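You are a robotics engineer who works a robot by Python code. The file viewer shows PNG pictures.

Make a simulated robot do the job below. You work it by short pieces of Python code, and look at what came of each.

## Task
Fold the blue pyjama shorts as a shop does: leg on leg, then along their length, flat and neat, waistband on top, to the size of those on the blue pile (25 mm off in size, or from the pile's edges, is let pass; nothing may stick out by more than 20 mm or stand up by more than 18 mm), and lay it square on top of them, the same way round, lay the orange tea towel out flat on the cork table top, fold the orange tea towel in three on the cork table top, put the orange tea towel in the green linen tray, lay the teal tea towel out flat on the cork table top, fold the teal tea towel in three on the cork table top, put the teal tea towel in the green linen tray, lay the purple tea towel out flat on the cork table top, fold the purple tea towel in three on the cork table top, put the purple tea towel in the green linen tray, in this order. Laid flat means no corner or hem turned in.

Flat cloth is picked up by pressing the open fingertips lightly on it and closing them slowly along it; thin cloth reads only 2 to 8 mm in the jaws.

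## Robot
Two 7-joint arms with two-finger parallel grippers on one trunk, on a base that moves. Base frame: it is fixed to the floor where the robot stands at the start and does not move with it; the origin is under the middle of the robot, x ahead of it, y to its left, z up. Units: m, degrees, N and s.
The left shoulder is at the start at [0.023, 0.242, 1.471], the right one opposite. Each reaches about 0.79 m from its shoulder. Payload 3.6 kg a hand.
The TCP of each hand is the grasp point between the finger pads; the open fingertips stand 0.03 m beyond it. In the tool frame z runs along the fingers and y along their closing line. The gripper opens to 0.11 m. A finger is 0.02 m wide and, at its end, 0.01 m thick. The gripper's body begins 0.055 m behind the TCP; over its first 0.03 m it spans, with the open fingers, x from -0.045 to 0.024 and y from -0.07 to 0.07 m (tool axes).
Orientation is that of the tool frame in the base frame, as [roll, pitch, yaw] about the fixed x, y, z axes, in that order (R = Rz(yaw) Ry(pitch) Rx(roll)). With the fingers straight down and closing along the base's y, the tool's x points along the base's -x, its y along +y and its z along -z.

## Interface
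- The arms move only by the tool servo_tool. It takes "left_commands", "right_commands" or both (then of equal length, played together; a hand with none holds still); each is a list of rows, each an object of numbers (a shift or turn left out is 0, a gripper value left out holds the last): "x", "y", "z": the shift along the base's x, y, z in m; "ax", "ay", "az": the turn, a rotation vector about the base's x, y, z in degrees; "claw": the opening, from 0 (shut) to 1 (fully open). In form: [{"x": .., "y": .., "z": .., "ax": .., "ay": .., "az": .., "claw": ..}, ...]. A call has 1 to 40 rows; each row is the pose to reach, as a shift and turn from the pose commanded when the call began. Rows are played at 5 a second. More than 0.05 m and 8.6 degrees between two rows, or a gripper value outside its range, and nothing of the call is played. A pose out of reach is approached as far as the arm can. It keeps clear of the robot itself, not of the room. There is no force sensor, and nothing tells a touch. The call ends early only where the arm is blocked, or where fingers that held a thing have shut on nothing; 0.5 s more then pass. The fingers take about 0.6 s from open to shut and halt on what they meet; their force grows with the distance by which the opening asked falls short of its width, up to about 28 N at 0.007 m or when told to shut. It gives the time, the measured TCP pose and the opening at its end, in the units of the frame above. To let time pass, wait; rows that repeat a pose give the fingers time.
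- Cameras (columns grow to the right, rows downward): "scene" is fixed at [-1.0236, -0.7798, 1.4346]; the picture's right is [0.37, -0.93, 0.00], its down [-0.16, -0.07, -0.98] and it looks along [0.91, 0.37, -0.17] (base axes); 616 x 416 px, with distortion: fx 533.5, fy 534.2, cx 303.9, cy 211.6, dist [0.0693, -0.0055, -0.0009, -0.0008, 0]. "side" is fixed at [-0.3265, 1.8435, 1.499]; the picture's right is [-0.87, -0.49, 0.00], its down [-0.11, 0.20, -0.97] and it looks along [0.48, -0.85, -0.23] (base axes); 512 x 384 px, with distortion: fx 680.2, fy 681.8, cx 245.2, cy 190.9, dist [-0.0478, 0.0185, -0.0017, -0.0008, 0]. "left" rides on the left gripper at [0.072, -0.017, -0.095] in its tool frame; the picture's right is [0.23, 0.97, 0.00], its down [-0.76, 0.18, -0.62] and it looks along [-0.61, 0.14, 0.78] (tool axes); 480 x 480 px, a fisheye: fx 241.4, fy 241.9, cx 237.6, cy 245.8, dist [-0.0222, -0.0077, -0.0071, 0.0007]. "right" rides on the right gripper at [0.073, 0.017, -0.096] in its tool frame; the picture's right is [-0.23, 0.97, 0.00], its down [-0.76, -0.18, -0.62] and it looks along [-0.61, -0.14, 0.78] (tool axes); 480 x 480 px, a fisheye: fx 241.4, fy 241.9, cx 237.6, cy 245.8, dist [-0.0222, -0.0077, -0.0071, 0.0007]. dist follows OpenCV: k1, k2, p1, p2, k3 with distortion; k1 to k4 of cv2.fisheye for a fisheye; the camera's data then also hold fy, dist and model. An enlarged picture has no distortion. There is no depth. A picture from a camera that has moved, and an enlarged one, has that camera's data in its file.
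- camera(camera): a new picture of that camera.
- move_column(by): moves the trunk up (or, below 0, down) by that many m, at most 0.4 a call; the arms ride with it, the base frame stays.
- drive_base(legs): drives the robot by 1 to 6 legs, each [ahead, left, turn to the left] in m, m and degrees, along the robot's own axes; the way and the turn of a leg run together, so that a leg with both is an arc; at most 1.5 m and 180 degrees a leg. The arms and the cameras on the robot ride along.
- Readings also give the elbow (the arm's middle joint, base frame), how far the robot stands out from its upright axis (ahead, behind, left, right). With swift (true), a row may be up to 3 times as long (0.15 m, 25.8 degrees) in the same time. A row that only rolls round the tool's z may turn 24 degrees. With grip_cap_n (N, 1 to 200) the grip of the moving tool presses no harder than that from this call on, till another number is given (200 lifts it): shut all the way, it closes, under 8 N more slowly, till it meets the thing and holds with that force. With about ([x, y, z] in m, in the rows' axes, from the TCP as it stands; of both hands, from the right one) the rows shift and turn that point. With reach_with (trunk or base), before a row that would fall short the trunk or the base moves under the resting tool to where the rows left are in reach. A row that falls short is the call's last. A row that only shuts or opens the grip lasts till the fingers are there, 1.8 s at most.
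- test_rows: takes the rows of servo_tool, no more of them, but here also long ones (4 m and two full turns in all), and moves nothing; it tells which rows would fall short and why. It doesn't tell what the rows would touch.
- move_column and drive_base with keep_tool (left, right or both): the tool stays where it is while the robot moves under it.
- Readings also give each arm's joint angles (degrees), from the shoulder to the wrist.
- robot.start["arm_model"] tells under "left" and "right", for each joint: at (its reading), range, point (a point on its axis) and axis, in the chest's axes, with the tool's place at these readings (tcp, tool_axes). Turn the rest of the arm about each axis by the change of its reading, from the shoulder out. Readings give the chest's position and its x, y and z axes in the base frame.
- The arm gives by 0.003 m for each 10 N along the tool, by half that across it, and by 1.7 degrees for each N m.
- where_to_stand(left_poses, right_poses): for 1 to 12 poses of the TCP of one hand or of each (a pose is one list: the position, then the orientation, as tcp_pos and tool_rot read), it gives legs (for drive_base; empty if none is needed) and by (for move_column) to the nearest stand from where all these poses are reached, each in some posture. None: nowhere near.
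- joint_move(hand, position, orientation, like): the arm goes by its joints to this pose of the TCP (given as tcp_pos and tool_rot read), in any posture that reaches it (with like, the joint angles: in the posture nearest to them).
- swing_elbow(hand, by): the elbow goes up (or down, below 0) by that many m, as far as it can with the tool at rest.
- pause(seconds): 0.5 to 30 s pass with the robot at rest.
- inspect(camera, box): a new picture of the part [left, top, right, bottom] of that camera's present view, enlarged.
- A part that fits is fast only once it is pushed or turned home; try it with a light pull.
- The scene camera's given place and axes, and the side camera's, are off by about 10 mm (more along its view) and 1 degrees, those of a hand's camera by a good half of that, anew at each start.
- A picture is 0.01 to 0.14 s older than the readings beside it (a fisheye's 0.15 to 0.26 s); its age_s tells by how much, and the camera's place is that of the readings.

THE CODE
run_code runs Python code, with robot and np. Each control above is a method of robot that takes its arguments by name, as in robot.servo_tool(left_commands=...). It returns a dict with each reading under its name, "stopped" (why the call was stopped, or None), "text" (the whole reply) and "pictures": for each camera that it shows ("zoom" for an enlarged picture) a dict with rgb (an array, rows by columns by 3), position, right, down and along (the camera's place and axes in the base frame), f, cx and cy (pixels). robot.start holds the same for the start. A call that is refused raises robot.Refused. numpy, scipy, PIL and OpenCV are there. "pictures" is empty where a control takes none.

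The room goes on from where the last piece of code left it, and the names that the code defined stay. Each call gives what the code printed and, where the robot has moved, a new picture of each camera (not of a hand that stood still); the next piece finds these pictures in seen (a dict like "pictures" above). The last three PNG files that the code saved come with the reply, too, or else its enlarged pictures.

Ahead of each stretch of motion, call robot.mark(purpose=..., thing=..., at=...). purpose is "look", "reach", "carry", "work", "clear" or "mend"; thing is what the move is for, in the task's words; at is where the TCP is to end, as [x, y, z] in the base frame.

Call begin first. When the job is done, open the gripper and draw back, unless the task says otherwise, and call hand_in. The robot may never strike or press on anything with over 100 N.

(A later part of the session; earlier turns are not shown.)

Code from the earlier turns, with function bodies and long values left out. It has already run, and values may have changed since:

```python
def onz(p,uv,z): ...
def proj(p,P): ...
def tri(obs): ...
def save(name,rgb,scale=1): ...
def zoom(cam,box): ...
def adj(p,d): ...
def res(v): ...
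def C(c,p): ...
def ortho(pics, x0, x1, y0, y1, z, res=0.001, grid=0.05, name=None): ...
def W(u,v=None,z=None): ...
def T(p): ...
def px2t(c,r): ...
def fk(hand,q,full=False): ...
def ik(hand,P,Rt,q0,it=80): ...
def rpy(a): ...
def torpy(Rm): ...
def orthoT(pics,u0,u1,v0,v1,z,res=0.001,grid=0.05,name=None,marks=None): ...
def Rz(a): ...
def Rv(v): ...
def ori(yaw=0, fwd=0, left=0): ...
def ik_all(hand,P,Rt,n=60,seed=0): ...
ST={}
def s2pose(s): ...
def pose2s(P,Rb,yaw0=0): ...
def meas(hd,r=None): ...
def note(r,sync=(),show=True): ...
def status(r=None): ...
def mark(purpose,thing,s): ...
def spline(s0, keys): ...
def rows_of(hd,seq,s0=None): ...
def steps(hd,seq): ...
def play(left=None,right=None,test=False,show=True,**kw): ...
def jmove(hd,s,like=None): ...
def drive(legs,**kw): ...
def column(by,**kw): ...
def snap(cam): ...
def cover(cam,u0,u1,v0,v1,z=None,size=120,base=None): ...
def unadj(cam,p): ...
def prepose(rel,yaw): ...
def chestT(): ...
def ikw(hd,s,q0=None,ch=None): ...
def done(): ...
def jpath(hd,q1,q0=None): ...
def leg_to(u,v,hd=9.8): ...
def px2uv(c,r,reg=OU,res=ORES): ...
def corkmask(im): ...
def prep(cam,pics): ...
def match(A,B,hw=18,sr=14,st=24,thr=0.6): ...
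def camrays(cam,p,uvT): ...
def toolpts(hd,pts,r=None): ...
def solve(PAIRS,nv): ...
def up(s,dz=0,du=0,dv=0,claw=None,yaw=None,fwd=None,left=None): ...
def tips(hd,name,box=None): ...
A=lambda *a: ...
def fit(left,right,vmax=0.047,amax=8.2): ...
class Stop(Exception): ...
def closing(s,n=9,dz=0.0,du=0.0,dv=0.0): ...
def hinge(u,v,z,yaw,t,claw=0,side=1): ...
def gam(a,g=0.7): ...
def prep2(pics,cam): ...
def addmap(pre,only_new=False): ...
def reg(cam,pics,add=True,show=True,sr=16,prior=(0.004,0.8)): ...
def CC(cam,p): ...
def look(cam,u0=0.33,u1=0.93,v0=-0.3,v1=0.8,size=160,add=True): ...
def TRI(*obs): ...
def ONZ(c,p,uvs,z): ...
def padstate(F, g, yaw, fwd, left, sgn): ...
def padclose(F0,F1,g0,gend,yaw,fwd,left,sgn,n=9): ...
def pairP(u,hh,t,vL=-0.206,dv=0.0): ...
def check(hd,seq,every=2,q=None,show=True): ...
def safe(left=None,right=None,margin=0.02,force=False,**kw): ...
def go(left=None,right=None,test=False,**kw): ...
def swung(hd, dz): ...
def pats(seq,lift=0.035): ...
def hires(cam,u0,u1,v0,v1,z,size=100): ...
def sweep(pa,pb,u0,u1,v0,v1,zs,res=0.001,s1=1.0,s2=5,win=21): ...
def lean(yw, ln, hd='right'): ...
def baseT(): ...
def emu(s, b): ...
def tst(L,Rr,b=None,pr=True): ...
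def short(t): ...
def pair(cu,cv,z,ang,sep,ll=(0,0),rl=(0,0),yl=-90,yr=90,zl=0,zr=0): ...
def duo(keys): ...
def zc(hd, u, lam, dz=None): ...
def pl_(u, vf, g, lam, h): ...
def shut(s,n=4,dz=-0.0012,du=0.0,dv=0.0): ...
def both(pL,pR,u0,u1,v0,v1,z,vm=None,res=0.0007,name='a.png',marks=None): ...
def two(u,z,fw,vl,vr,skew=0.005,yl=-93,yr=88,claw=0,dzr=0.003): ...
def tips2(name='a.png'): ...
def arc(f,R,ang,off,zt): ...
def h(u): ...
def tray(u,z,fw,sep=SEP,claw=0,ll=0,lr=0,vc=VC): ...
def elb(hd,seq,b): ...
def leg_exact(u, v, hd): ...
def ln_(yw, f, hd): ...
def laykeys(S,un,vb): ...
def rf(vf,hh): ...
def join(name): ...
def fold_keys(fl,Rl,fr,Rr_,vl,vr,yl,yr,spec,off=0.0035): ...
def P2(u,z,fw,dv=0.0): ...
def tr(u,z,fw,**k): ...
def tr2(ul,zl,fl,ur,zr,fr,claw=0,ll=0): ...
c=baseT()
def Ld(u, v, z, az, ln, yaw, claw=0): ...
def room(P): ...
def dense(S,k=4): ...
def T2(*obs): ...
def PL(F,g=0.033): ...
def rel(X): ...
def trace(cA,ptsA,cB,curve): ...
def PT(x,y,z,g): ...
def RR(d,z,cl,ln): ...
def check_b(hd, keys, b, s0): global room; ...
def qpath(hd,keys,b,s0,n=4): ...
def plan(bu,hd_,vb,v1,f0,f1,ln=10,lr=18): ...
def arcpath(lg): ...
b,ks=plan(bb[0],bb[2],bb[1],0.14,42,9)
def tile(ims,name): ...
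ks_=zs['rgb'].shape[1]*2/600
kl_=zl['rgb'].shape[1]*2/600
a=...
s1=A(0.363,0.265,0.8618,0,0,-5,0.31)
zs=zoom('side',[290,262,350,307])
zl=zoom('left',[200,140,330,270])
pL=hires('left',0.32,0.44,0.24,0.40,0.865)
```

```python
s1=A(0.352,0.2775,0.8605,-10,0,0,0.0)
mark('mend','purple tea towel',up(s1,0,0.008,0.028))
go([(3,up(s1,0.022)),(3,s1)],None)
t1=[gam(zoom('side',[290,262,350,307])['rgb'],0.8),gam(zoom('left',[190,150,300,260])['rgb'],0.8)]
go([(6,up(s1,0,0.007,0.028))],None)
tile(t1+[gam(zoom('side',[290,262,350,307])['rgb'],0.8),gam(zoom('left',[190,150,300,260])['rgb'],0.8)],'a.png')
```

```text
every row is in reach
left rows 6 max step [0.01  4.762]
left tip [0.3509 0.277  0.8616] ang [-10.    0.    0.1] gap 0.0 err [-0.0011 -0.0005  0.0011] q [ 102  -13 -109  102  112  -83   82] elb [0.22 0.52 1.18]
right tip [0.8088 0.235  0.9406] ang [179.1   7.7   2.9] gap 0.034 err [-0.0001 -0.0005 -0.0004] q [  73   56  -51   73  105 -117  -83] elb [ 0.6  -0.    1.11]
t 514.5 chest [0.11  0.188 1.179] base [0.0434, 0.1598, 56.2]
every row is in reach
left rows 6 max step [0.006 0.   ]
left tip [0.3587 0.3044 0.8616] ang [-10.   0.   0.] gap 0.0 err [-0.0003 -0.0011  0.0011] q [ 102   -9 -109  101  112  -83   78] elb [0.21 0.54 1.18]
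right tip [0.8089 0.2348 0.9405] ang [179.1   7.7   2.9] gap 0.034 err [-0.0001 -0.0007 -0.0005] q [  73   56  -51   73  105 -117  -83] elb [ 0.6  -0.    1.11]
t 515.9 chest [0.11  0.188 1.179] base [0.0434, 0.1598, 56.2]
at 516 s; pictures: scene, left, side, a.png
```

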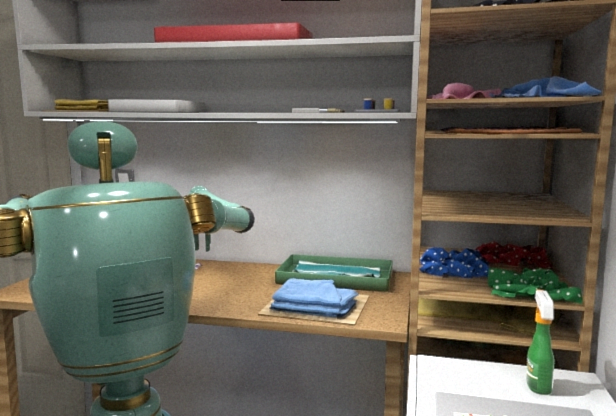

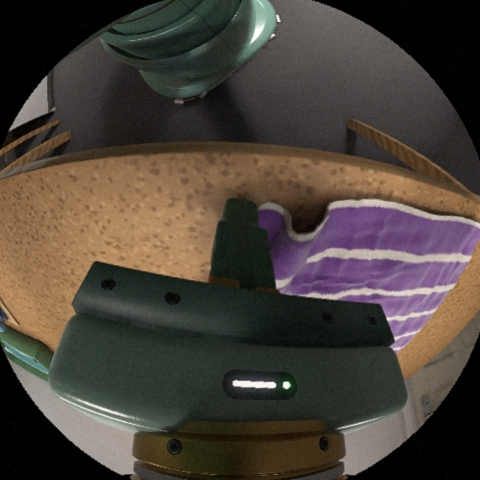

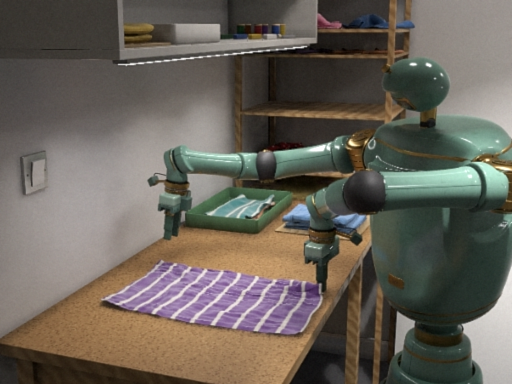

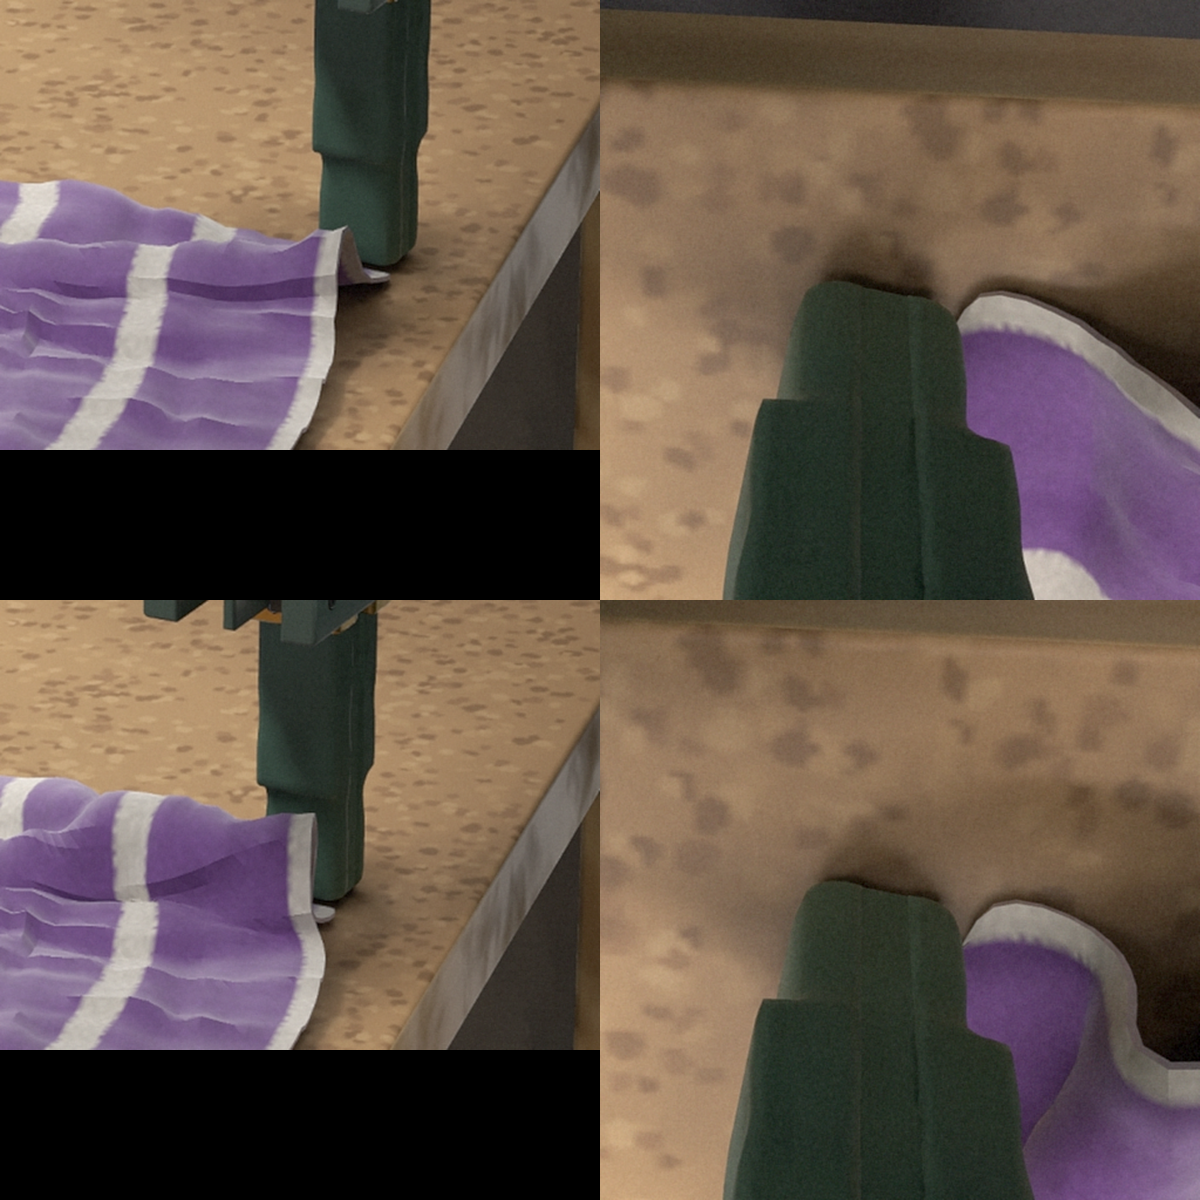

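```python
s0=ST['left'].copy()
go([(2,up(s0,0.025,0,0,yaw=-7)),(3,up(s0,0.052,0,0.026,yaw=0,claw=0.33))],None)
_=look('left',0.33,0.60,0.0,0.26)
zs=zoom('side',[290,262,350,307]); zl=zoom('left',[180,130,310,260]); save('a.png',gam(zs['rgb'],0.8),2); save('b.png',gam(zl['rgb'],0.8),2)
pL=hires('left',0.32,0.44,0.24,0.40,0.865); orthoT(pL,0.32,0.44,0.24,0.40,0.865,res=0.0002,grid=0.01,name='c.png')
```

```text
every row is in reach
left rows 5 max step [0.015 2.781]
left tip [0.3589 0.3309 0.9133] ang [-0.2  0.2 -0.1] gap 0.036 err [-0.0001 -0.0006  0.0008] q [ 109   -4 -106  105  120  -84   84] elb [0.2  0.55 1.22]
right tip [0.8091 0.235  0.9402] ang [179.1   7.7   2.9] gap 0.034 err [ 0.0002 -0.0005 -0.0008] q [  73   56  -51   73  105 -117  -83] elb [ 0.6  -0.    1.11]
t 517.5 chest [0.111 0.188 1.179] base [0.0435, 0.1598, 56.2]
left reg n 192 med 0.12 mm; rot [-0.28  0.16  0.09] true-told tip mm [-5.  -3.4  2.5]
at 518 s; pictures: scene, left, side, a.png, b.png, c.png
```

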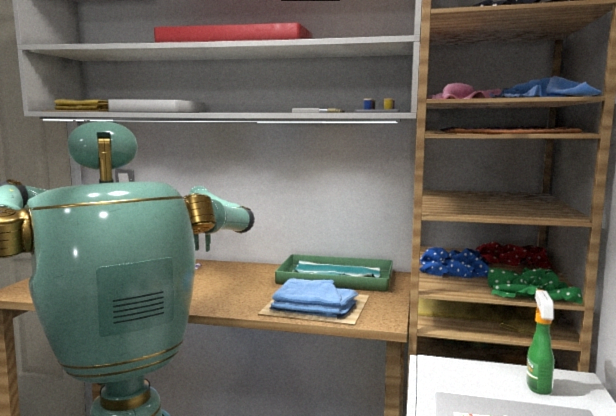

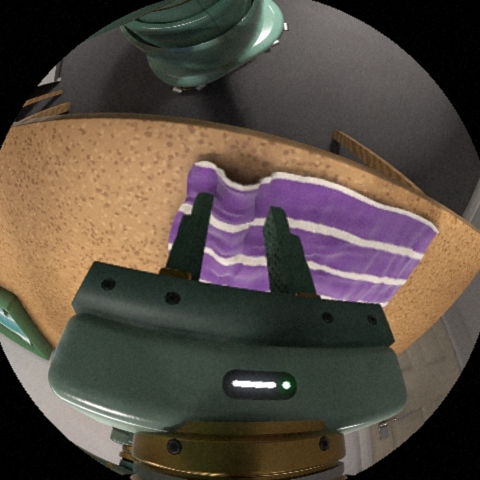

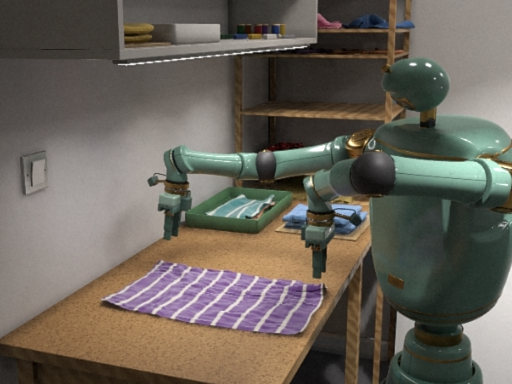

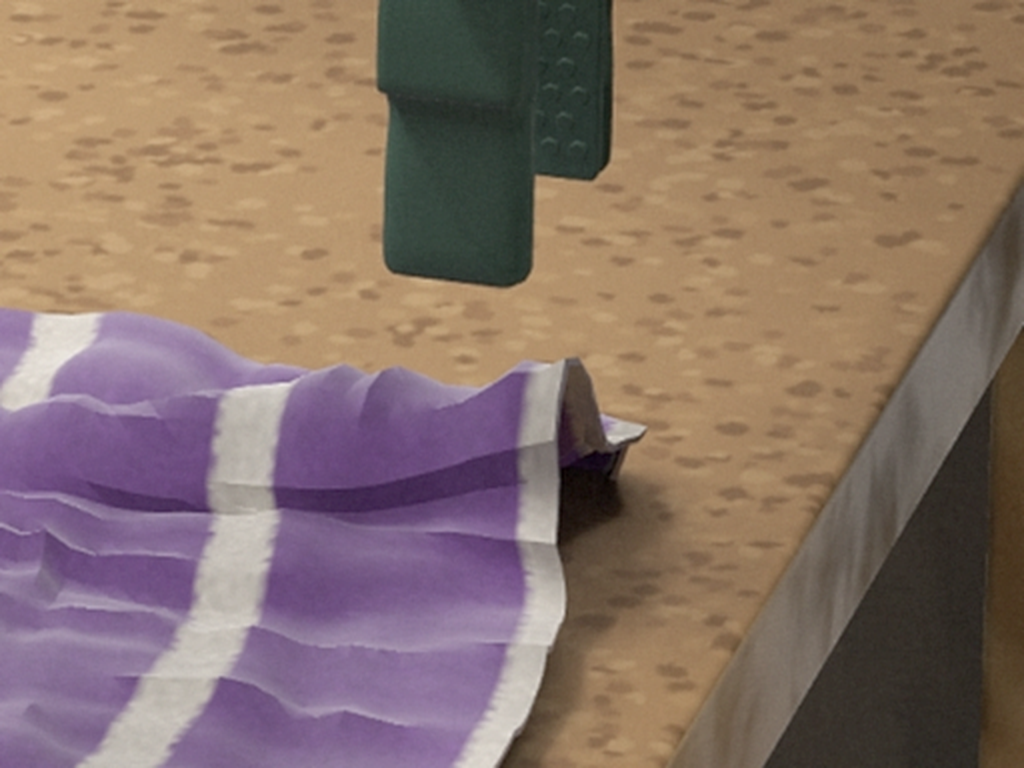

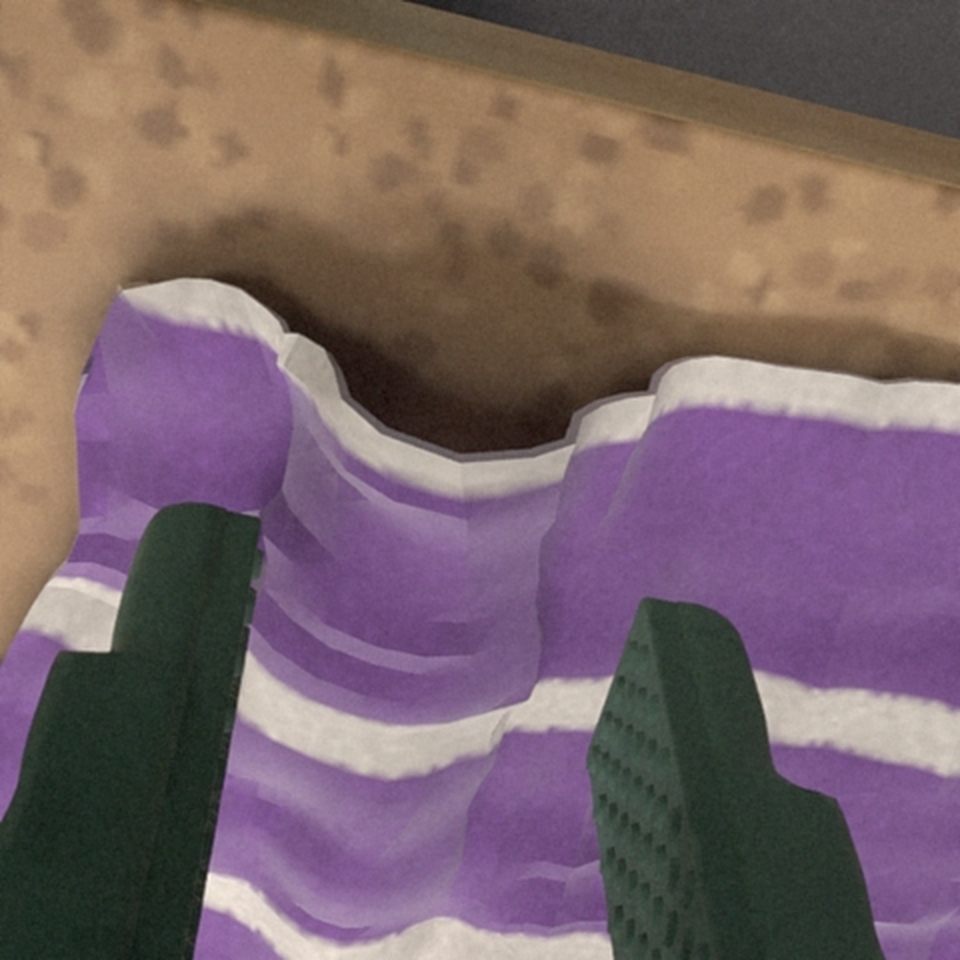

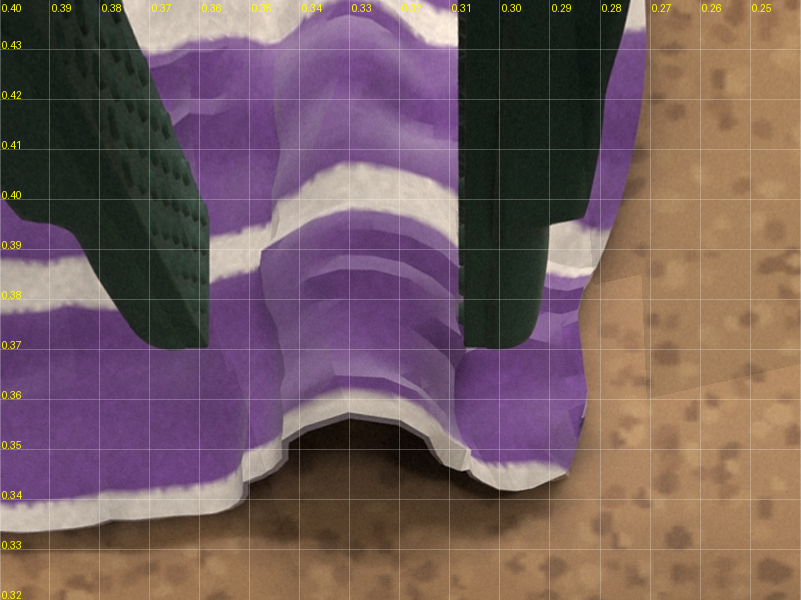

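```python
s1=A(0.362,0.332,0.868,0,0,0,0.42)
mark('mend','purple tea towel',up(s1,0.04))
go([(4,s1),(2,up(s1,claw=0.2)),(2,up(s1,claw=0.045)),(1,up(s1,claw=0.045)),(4,up(s1,0.04,0,-0.008,claw=0.045,left=-8))],None)
zs=zoom('side',[280,250,350,302]); zl=zoom('left',[130,130,300,280]); save('a.png',gam(zs['rgb'],0.8),2); save('b.png',gam(zl['rgb'],0.8),2)
```

```text
every row is in reach
left rows 13 max step [0.015 2.683]
left tip [0.3621 0.3238 0.9076] ang [-0.1 -0.1 -7.9] gap 0.0044 err [ 0.0001 -0.0002 -0.0004] q [ 104   -1 -104  104  120  -82   79] elb [0.19 0.57 1.2 ]
right tip [0.8091 0.2351 0.9403] ang [179.1   7.7   2.9] gap 0.034 err [ 0.0002 -0.0004 -0.0007] q [  73   56  -51   73  105 -117  -83] elb [ 0.6  -0.    1.11]
t 522.1 chest [0.111 0.188 1.179] base [0.0434, 0.1598, 56.2]
at 522 s; pictures: scene, left, side, a.png, b.png
```

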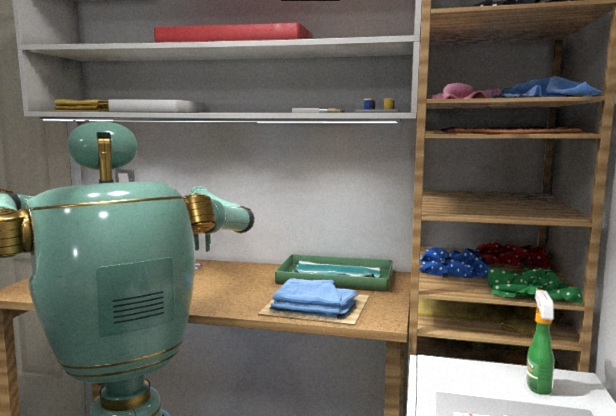

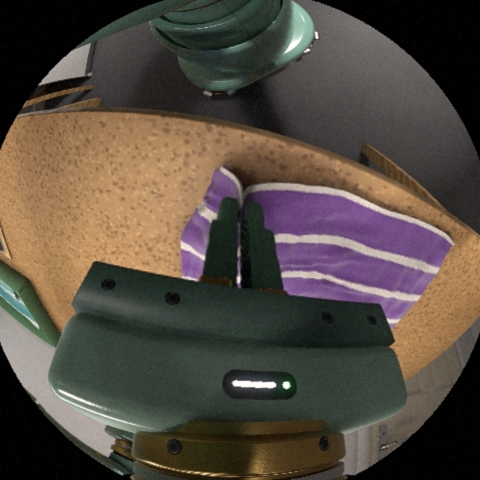

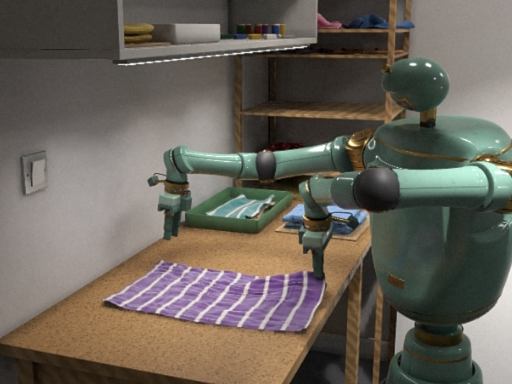

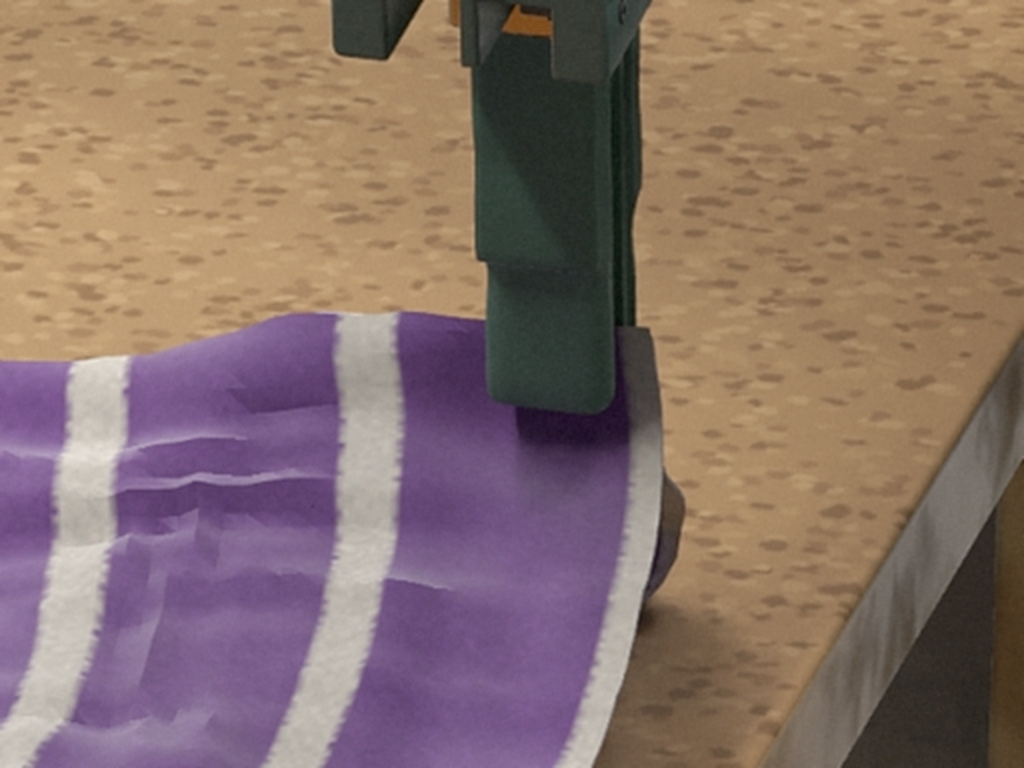

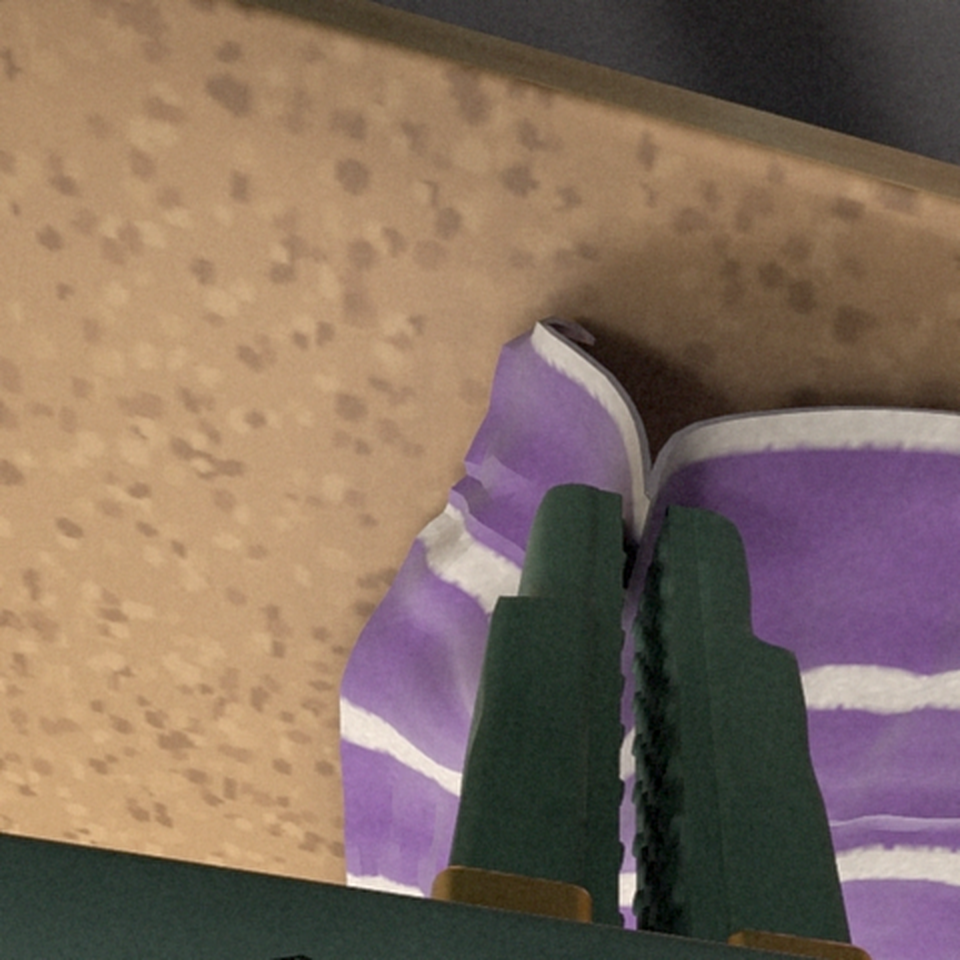

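```python
mark('mend','purple tea towel',A(0.317,0.305,0.875,0,0,0,0))
r=drive([[-0.07,0,0]],keep_tool='left'); print(r['stopped'],baseT())
ST['left'][6]=0.045
KL=[(4,A(0.335,0.312,0.885,0,0,-8,0.045)),(3,A(0.316,0.300,0.872,0,0,-6,0.045)),(3,A(0.316,0.292,0.874,0,0,-3,0.36)),(3,A(0.322,0.270,0.915,0,0,0,0.30))]
go(KL,None)
zs=zoom('side',[290,255,365,311]); zl=zoom('left',[150,120,330,280]); save('a.png',gam(zs['rgb'],0.8),2); save('b.png',gam(zl['rgb'],0.8),2)
pS=hires('side',0.28,0.90,0.20,0.66,0.863,size=120)
orthoT(pS,0.28,0.90,0.20,0.66,0.863,res=0.0007,grid=0.05,name='c.png')
```

```text
left tip [0.3621 0.324  0.9071] ang [ 0.  -0.2 -7.9] gap 0.0044 err [0. 0. 0.] q [ 102    0 -102   90  124  -86   66] elb [0.14 0.52 1.19]
right tip [0.761  0.1856 0.9405] ang [179.2   7.7   2.9] gap 0.034 err [0. 0. 0.] q [  73   56  -51   73  105 -117  -83] elb [ 0.55 -0.05  1.11]
t 524.3 chest [0.063 0.138 1.179] base [0.0071, 0.0979, 56.3]
None [ 0.0237  0.0953 46.5   ]
every row is in reach
left rows 13 max step [0.021 1.156]
left tip [0.3217 0.2699 0.9149] ang [ 0.1 -0.2 -0. ] gap 0.0332 err [-0.0003 -0.0001 -0.0001] q [ 109   -7 -106  101  122  -85   84] elb [0.16 0.49 1.22]
right tip [0.761  0.1852 0.9408] ang [179.2   7.7   2.9] gap 0.034 err [-0.0001 -0.0004  0.0003] q [  73   56  -51   73  105 -117  -83] elb [ 0.55 -0.05  1.11]
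t 527.3 chest [0.063 0.138 1.179] base [0.0071, 0.098, 56.3]
at 527 s; pictures: scene, right, left, side, a.png, b.png, c.png
```

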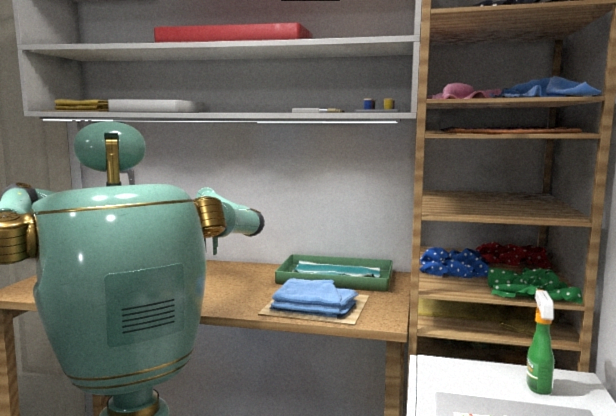

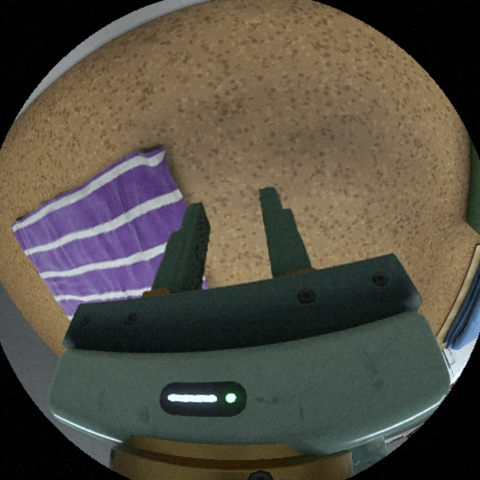

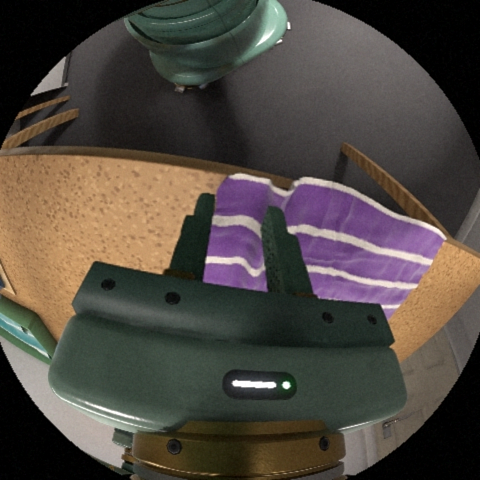

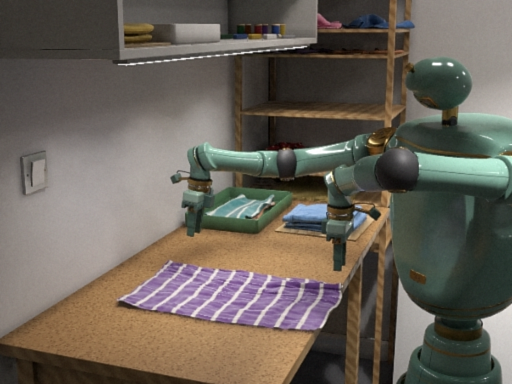

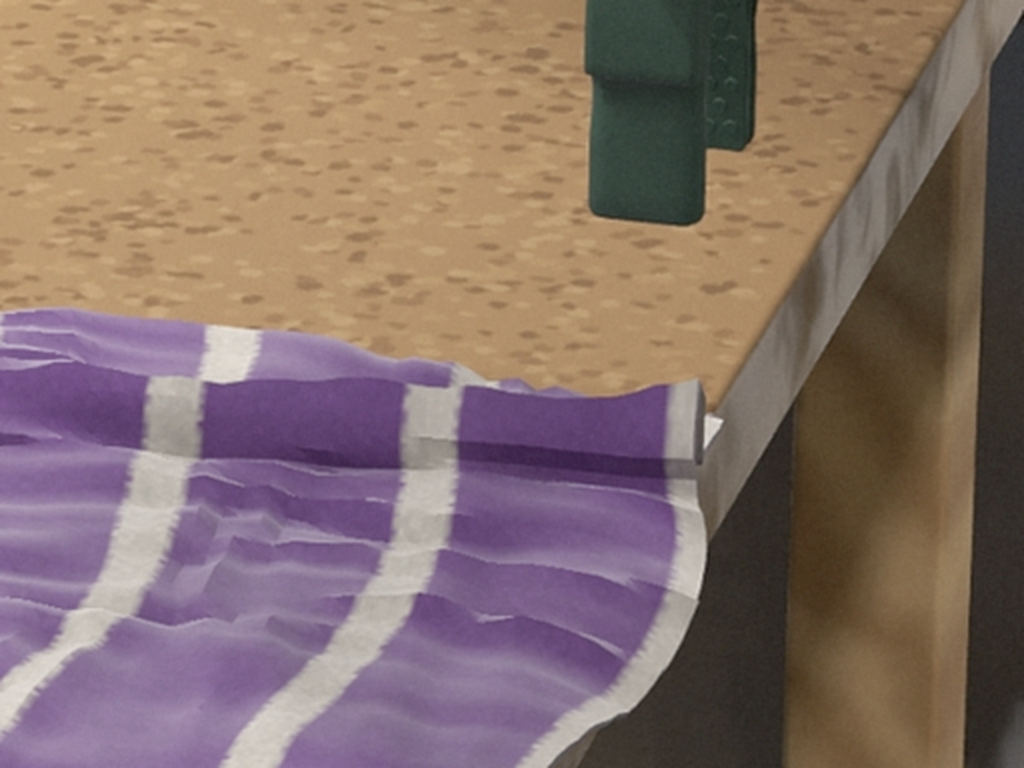

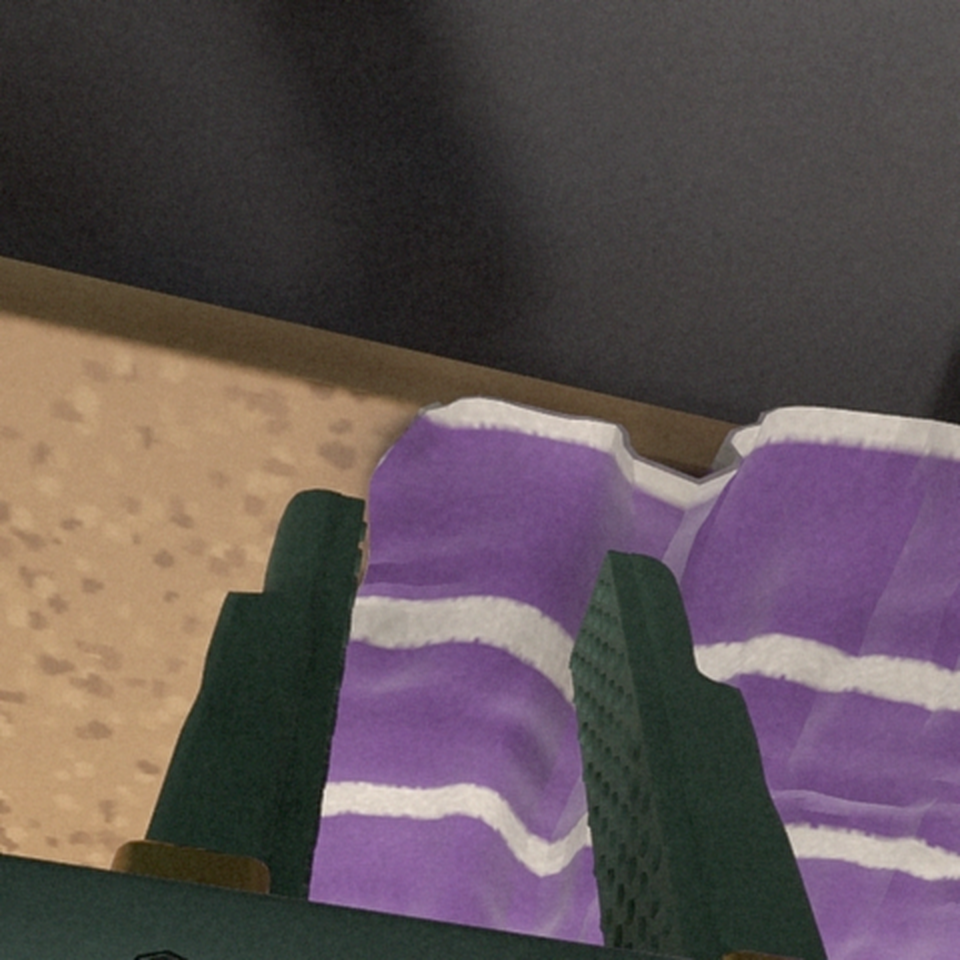

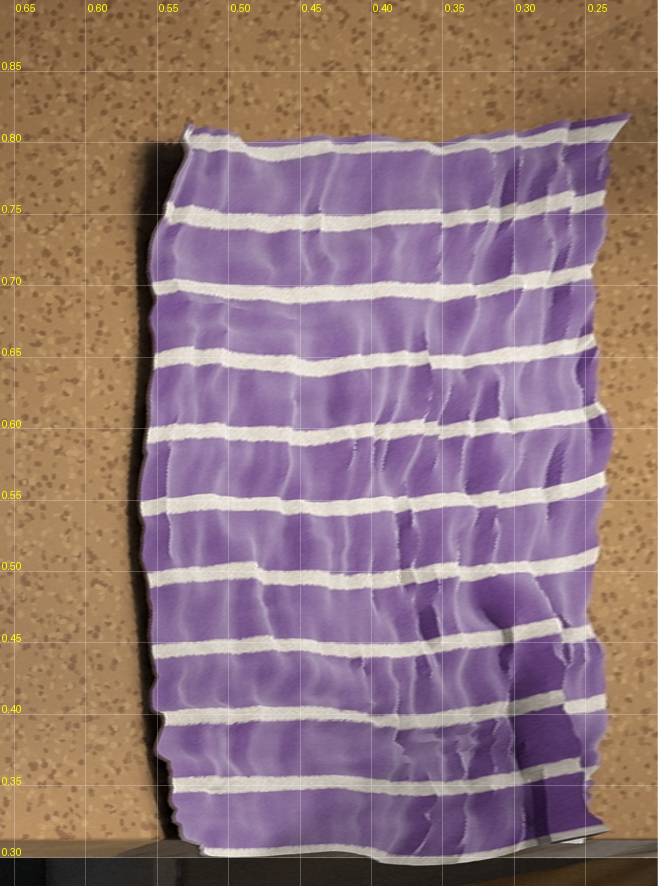

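```python
status()
import inspect as _i
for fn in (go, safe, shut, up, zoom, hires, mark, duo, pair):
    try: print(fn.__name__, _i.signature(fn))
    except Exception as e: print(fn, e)
a=zoom('side',[90,225,370,345]); save('a',a['rgb'],2)
b=zoom('side',[280,250,375,321]); save('b',b['rgb'],2)
c=robot.camera(camera='left')['pictures']['left']; save('c',c['rgb'],2)
```

```text
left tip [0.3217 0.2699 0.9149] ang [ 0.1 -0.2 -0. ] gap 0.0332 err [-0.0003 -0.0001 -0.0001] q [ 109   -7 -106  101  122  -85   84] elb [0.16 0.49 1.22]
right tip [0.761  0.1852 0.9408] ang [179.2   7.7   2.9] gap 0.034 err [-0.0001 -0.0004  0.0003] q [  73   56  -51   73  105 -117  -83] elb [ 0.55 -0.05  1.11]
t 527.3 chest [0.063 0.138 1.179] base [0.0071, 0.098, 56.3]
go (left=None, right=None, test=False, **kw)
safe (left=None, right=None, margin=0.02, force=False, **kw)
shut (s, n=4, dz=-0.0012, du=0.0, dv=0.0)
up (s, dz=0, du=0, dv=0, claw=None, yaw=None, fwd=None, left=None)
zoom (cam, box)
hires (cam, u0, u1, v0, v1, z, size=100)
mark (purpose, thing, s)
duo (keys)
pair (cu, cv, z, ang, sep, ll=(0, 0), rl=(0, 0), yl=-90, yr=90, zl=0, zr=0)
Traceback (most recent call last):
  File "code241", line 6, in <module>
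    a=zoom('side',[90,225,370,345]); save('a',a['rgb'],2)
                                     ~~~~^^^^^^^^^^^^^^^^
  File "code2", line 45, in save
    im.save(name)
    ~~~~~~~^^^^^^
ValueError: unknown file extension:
at 527 s; pictures: 2352_zoom.png
```

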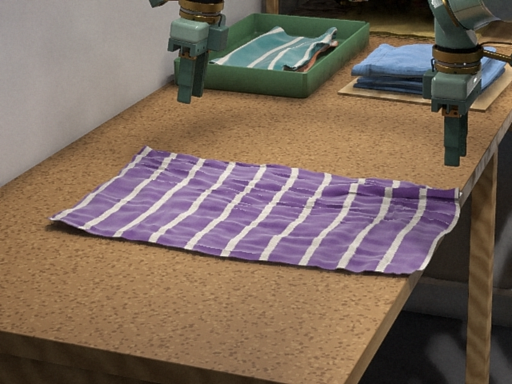

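```python
b=zoom('side',[290,255,365,311]); save('b.png',b['rgb'],2)
c=robot.camera(camera='left')['pictures']['left']; save('c.png',c['rgb'],2)
d=robot.camera(camera='right')['pictures']['right']; save('d.png',d['rgb'],2)
print(ST)
```

```text
<lambda> (*a)
{'left': array([0.322, 0.27 , 0.915, 0.   , 0.   , 0.   , 0.3  ]), 'right': array([  0.761 ,   0.1856,   0.9405, 179.2019,   7.7443,   2.8743,   0.31  ])}
at 527 s; pictures: b.png, c.png, d.png
```

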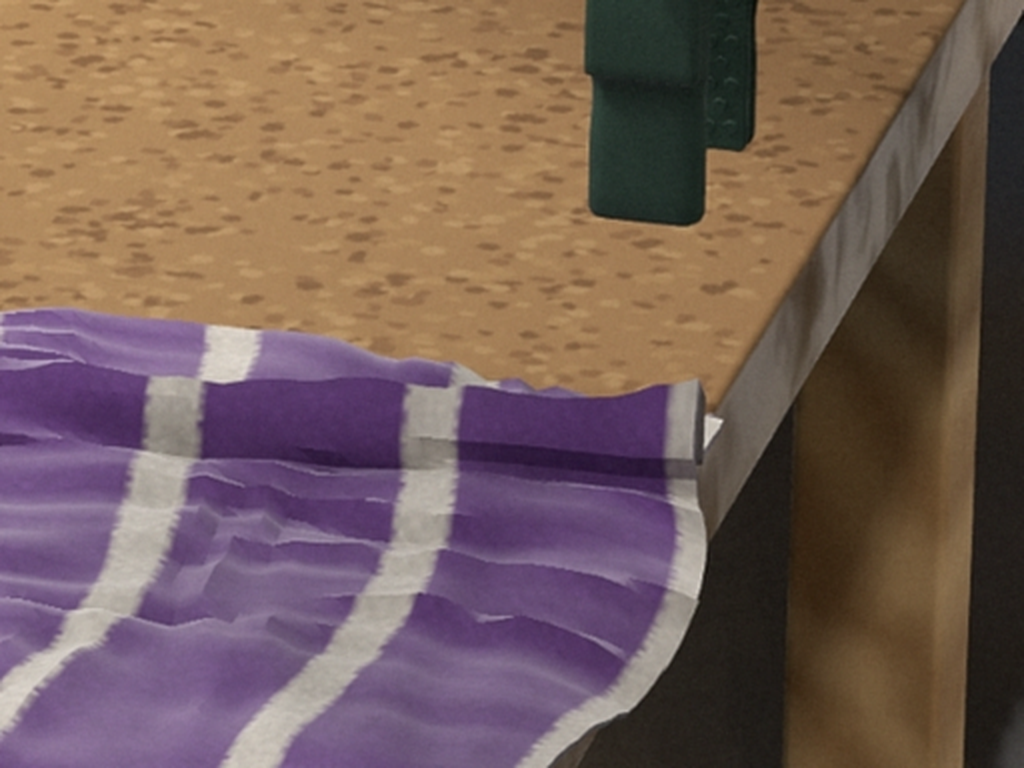

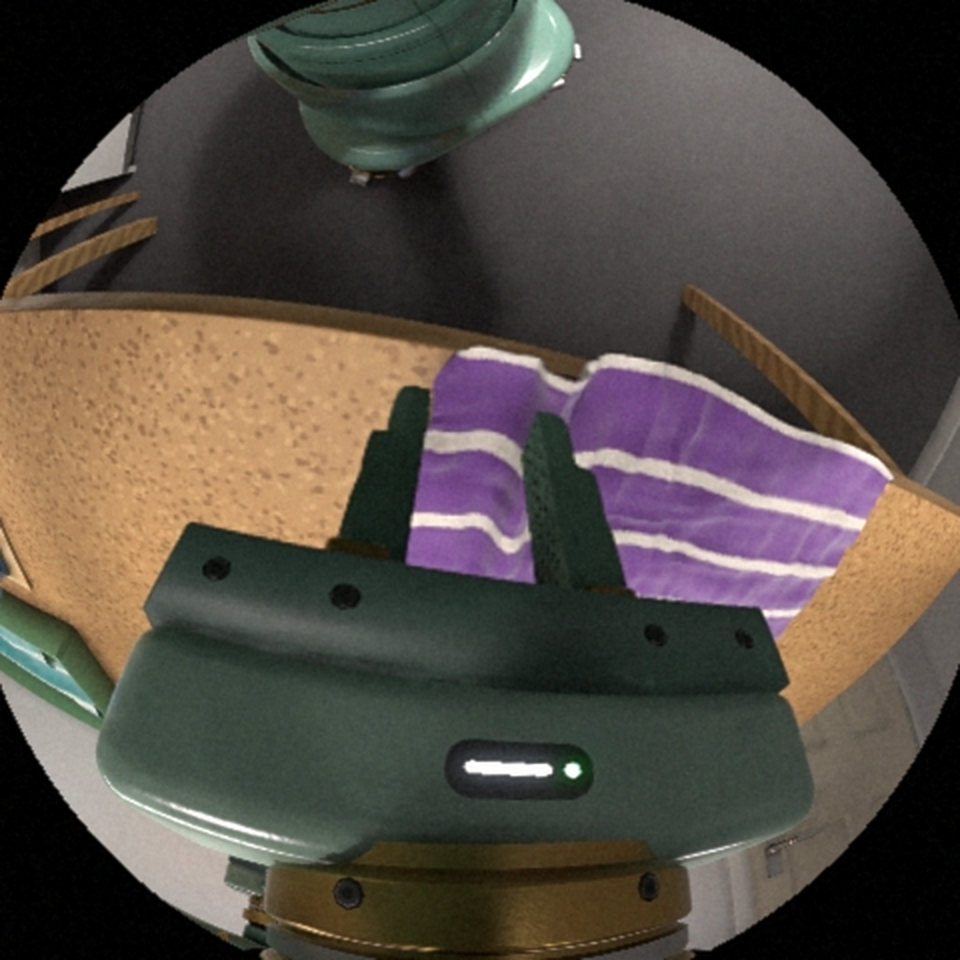

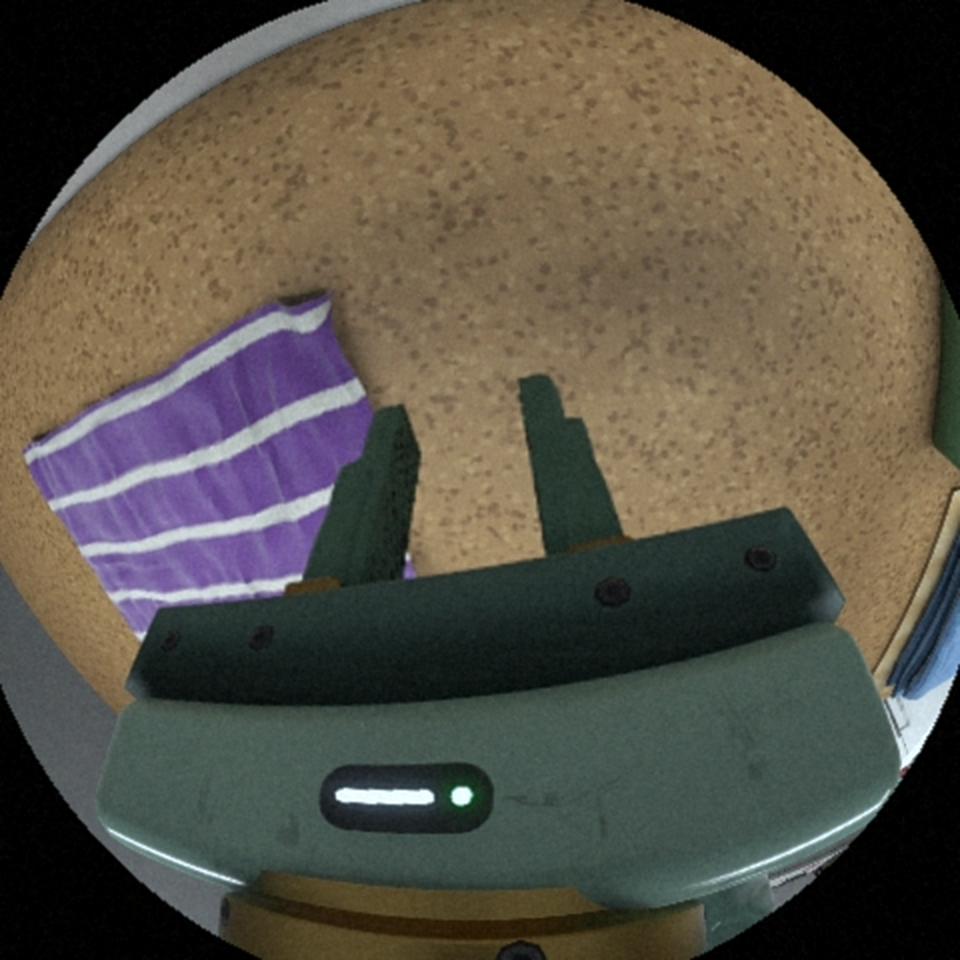

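```python
b=zoom('left',[200,150,310,260]); save('b.png',gam(b['rgb']),2)
s=robot.camera(camera='scene')['pictures']['scene']; save('c.png',s['rgb'],2)
orthoT([('left',c)] if False else c,0.27,0.42,0.2,0.40,0.862,res=0.0003,grid=0.01,name='d.png') if False else None
import dis
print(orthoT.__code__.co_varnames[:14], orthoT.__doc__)
```

```text
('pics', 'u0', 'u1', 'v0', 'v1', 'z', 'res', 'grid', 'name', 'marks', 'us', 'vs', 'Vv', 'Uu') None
at 527 s; pictures: b.png, c.png
```

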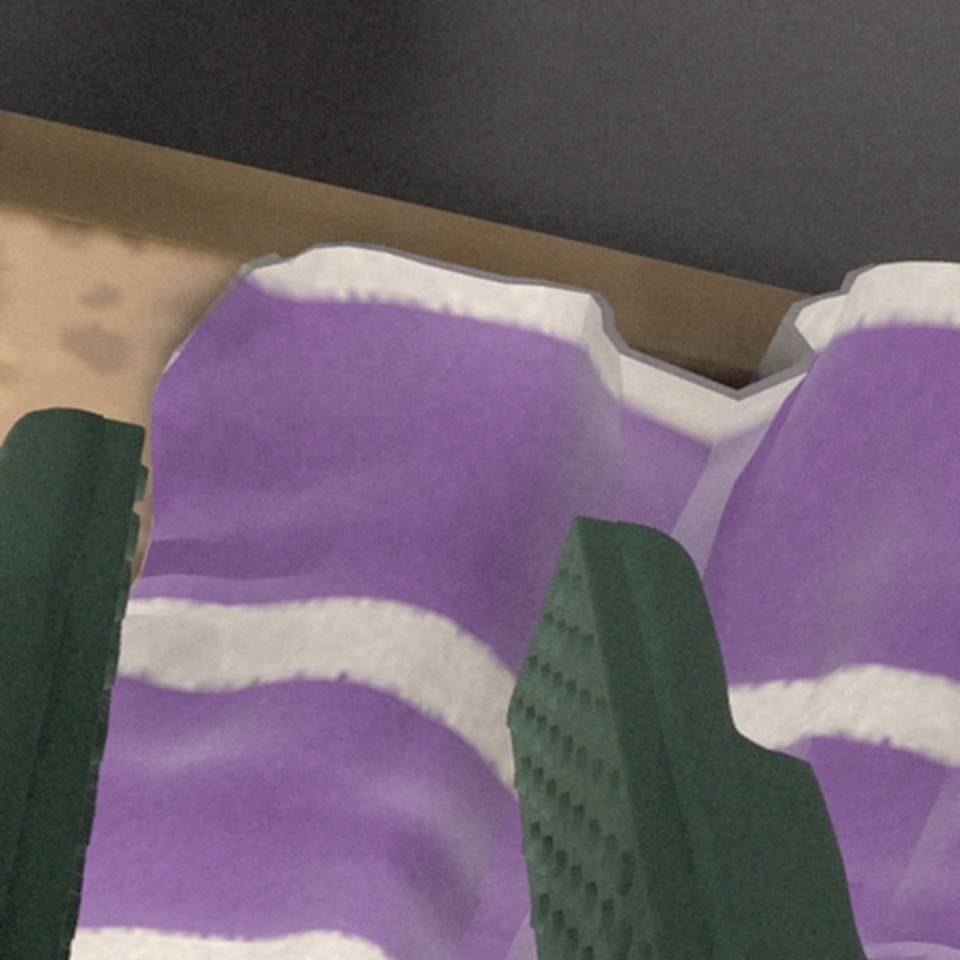

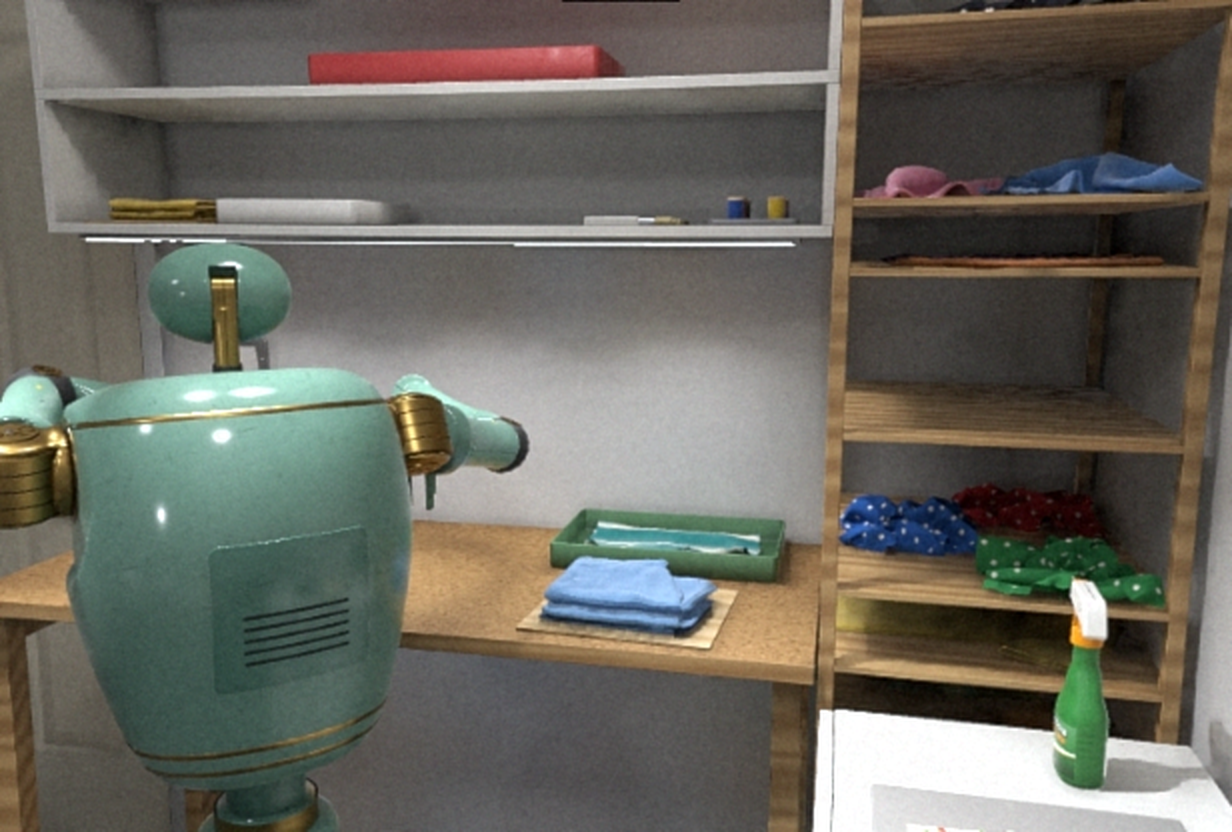

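```python
import dis
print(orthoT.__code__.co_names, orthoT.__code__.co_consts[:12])
for arg in ([('left',b)],{'left':b},[b]):
    try:
        r=orthoT(arg,0.28,0.40,0.21,0.36,0.863,res=0.0002,grid=0.01,name='a.png'); print('ok',type(arg),type(arg[0]) if isinstance(arg,list) else ''); break
    except Exception as e: print('fail',repr(e))
```

```text
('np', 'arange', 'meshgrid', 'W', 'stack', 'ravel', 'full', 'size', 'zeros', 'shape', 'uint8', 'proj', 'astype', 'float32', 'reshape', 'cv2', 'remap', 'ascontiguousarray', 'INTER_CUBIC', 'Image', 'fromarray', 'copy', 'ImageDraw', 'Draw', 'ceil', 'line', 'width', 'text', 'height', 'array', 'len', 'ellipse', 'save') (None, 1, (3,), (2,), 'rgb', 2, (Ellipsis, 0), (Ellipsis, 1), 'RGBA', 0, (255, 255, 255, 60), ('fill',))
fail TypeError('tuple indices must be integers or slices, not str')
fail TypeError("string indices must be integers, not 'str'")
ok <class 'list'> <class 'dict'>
at 527 s; pictures: a.png
```

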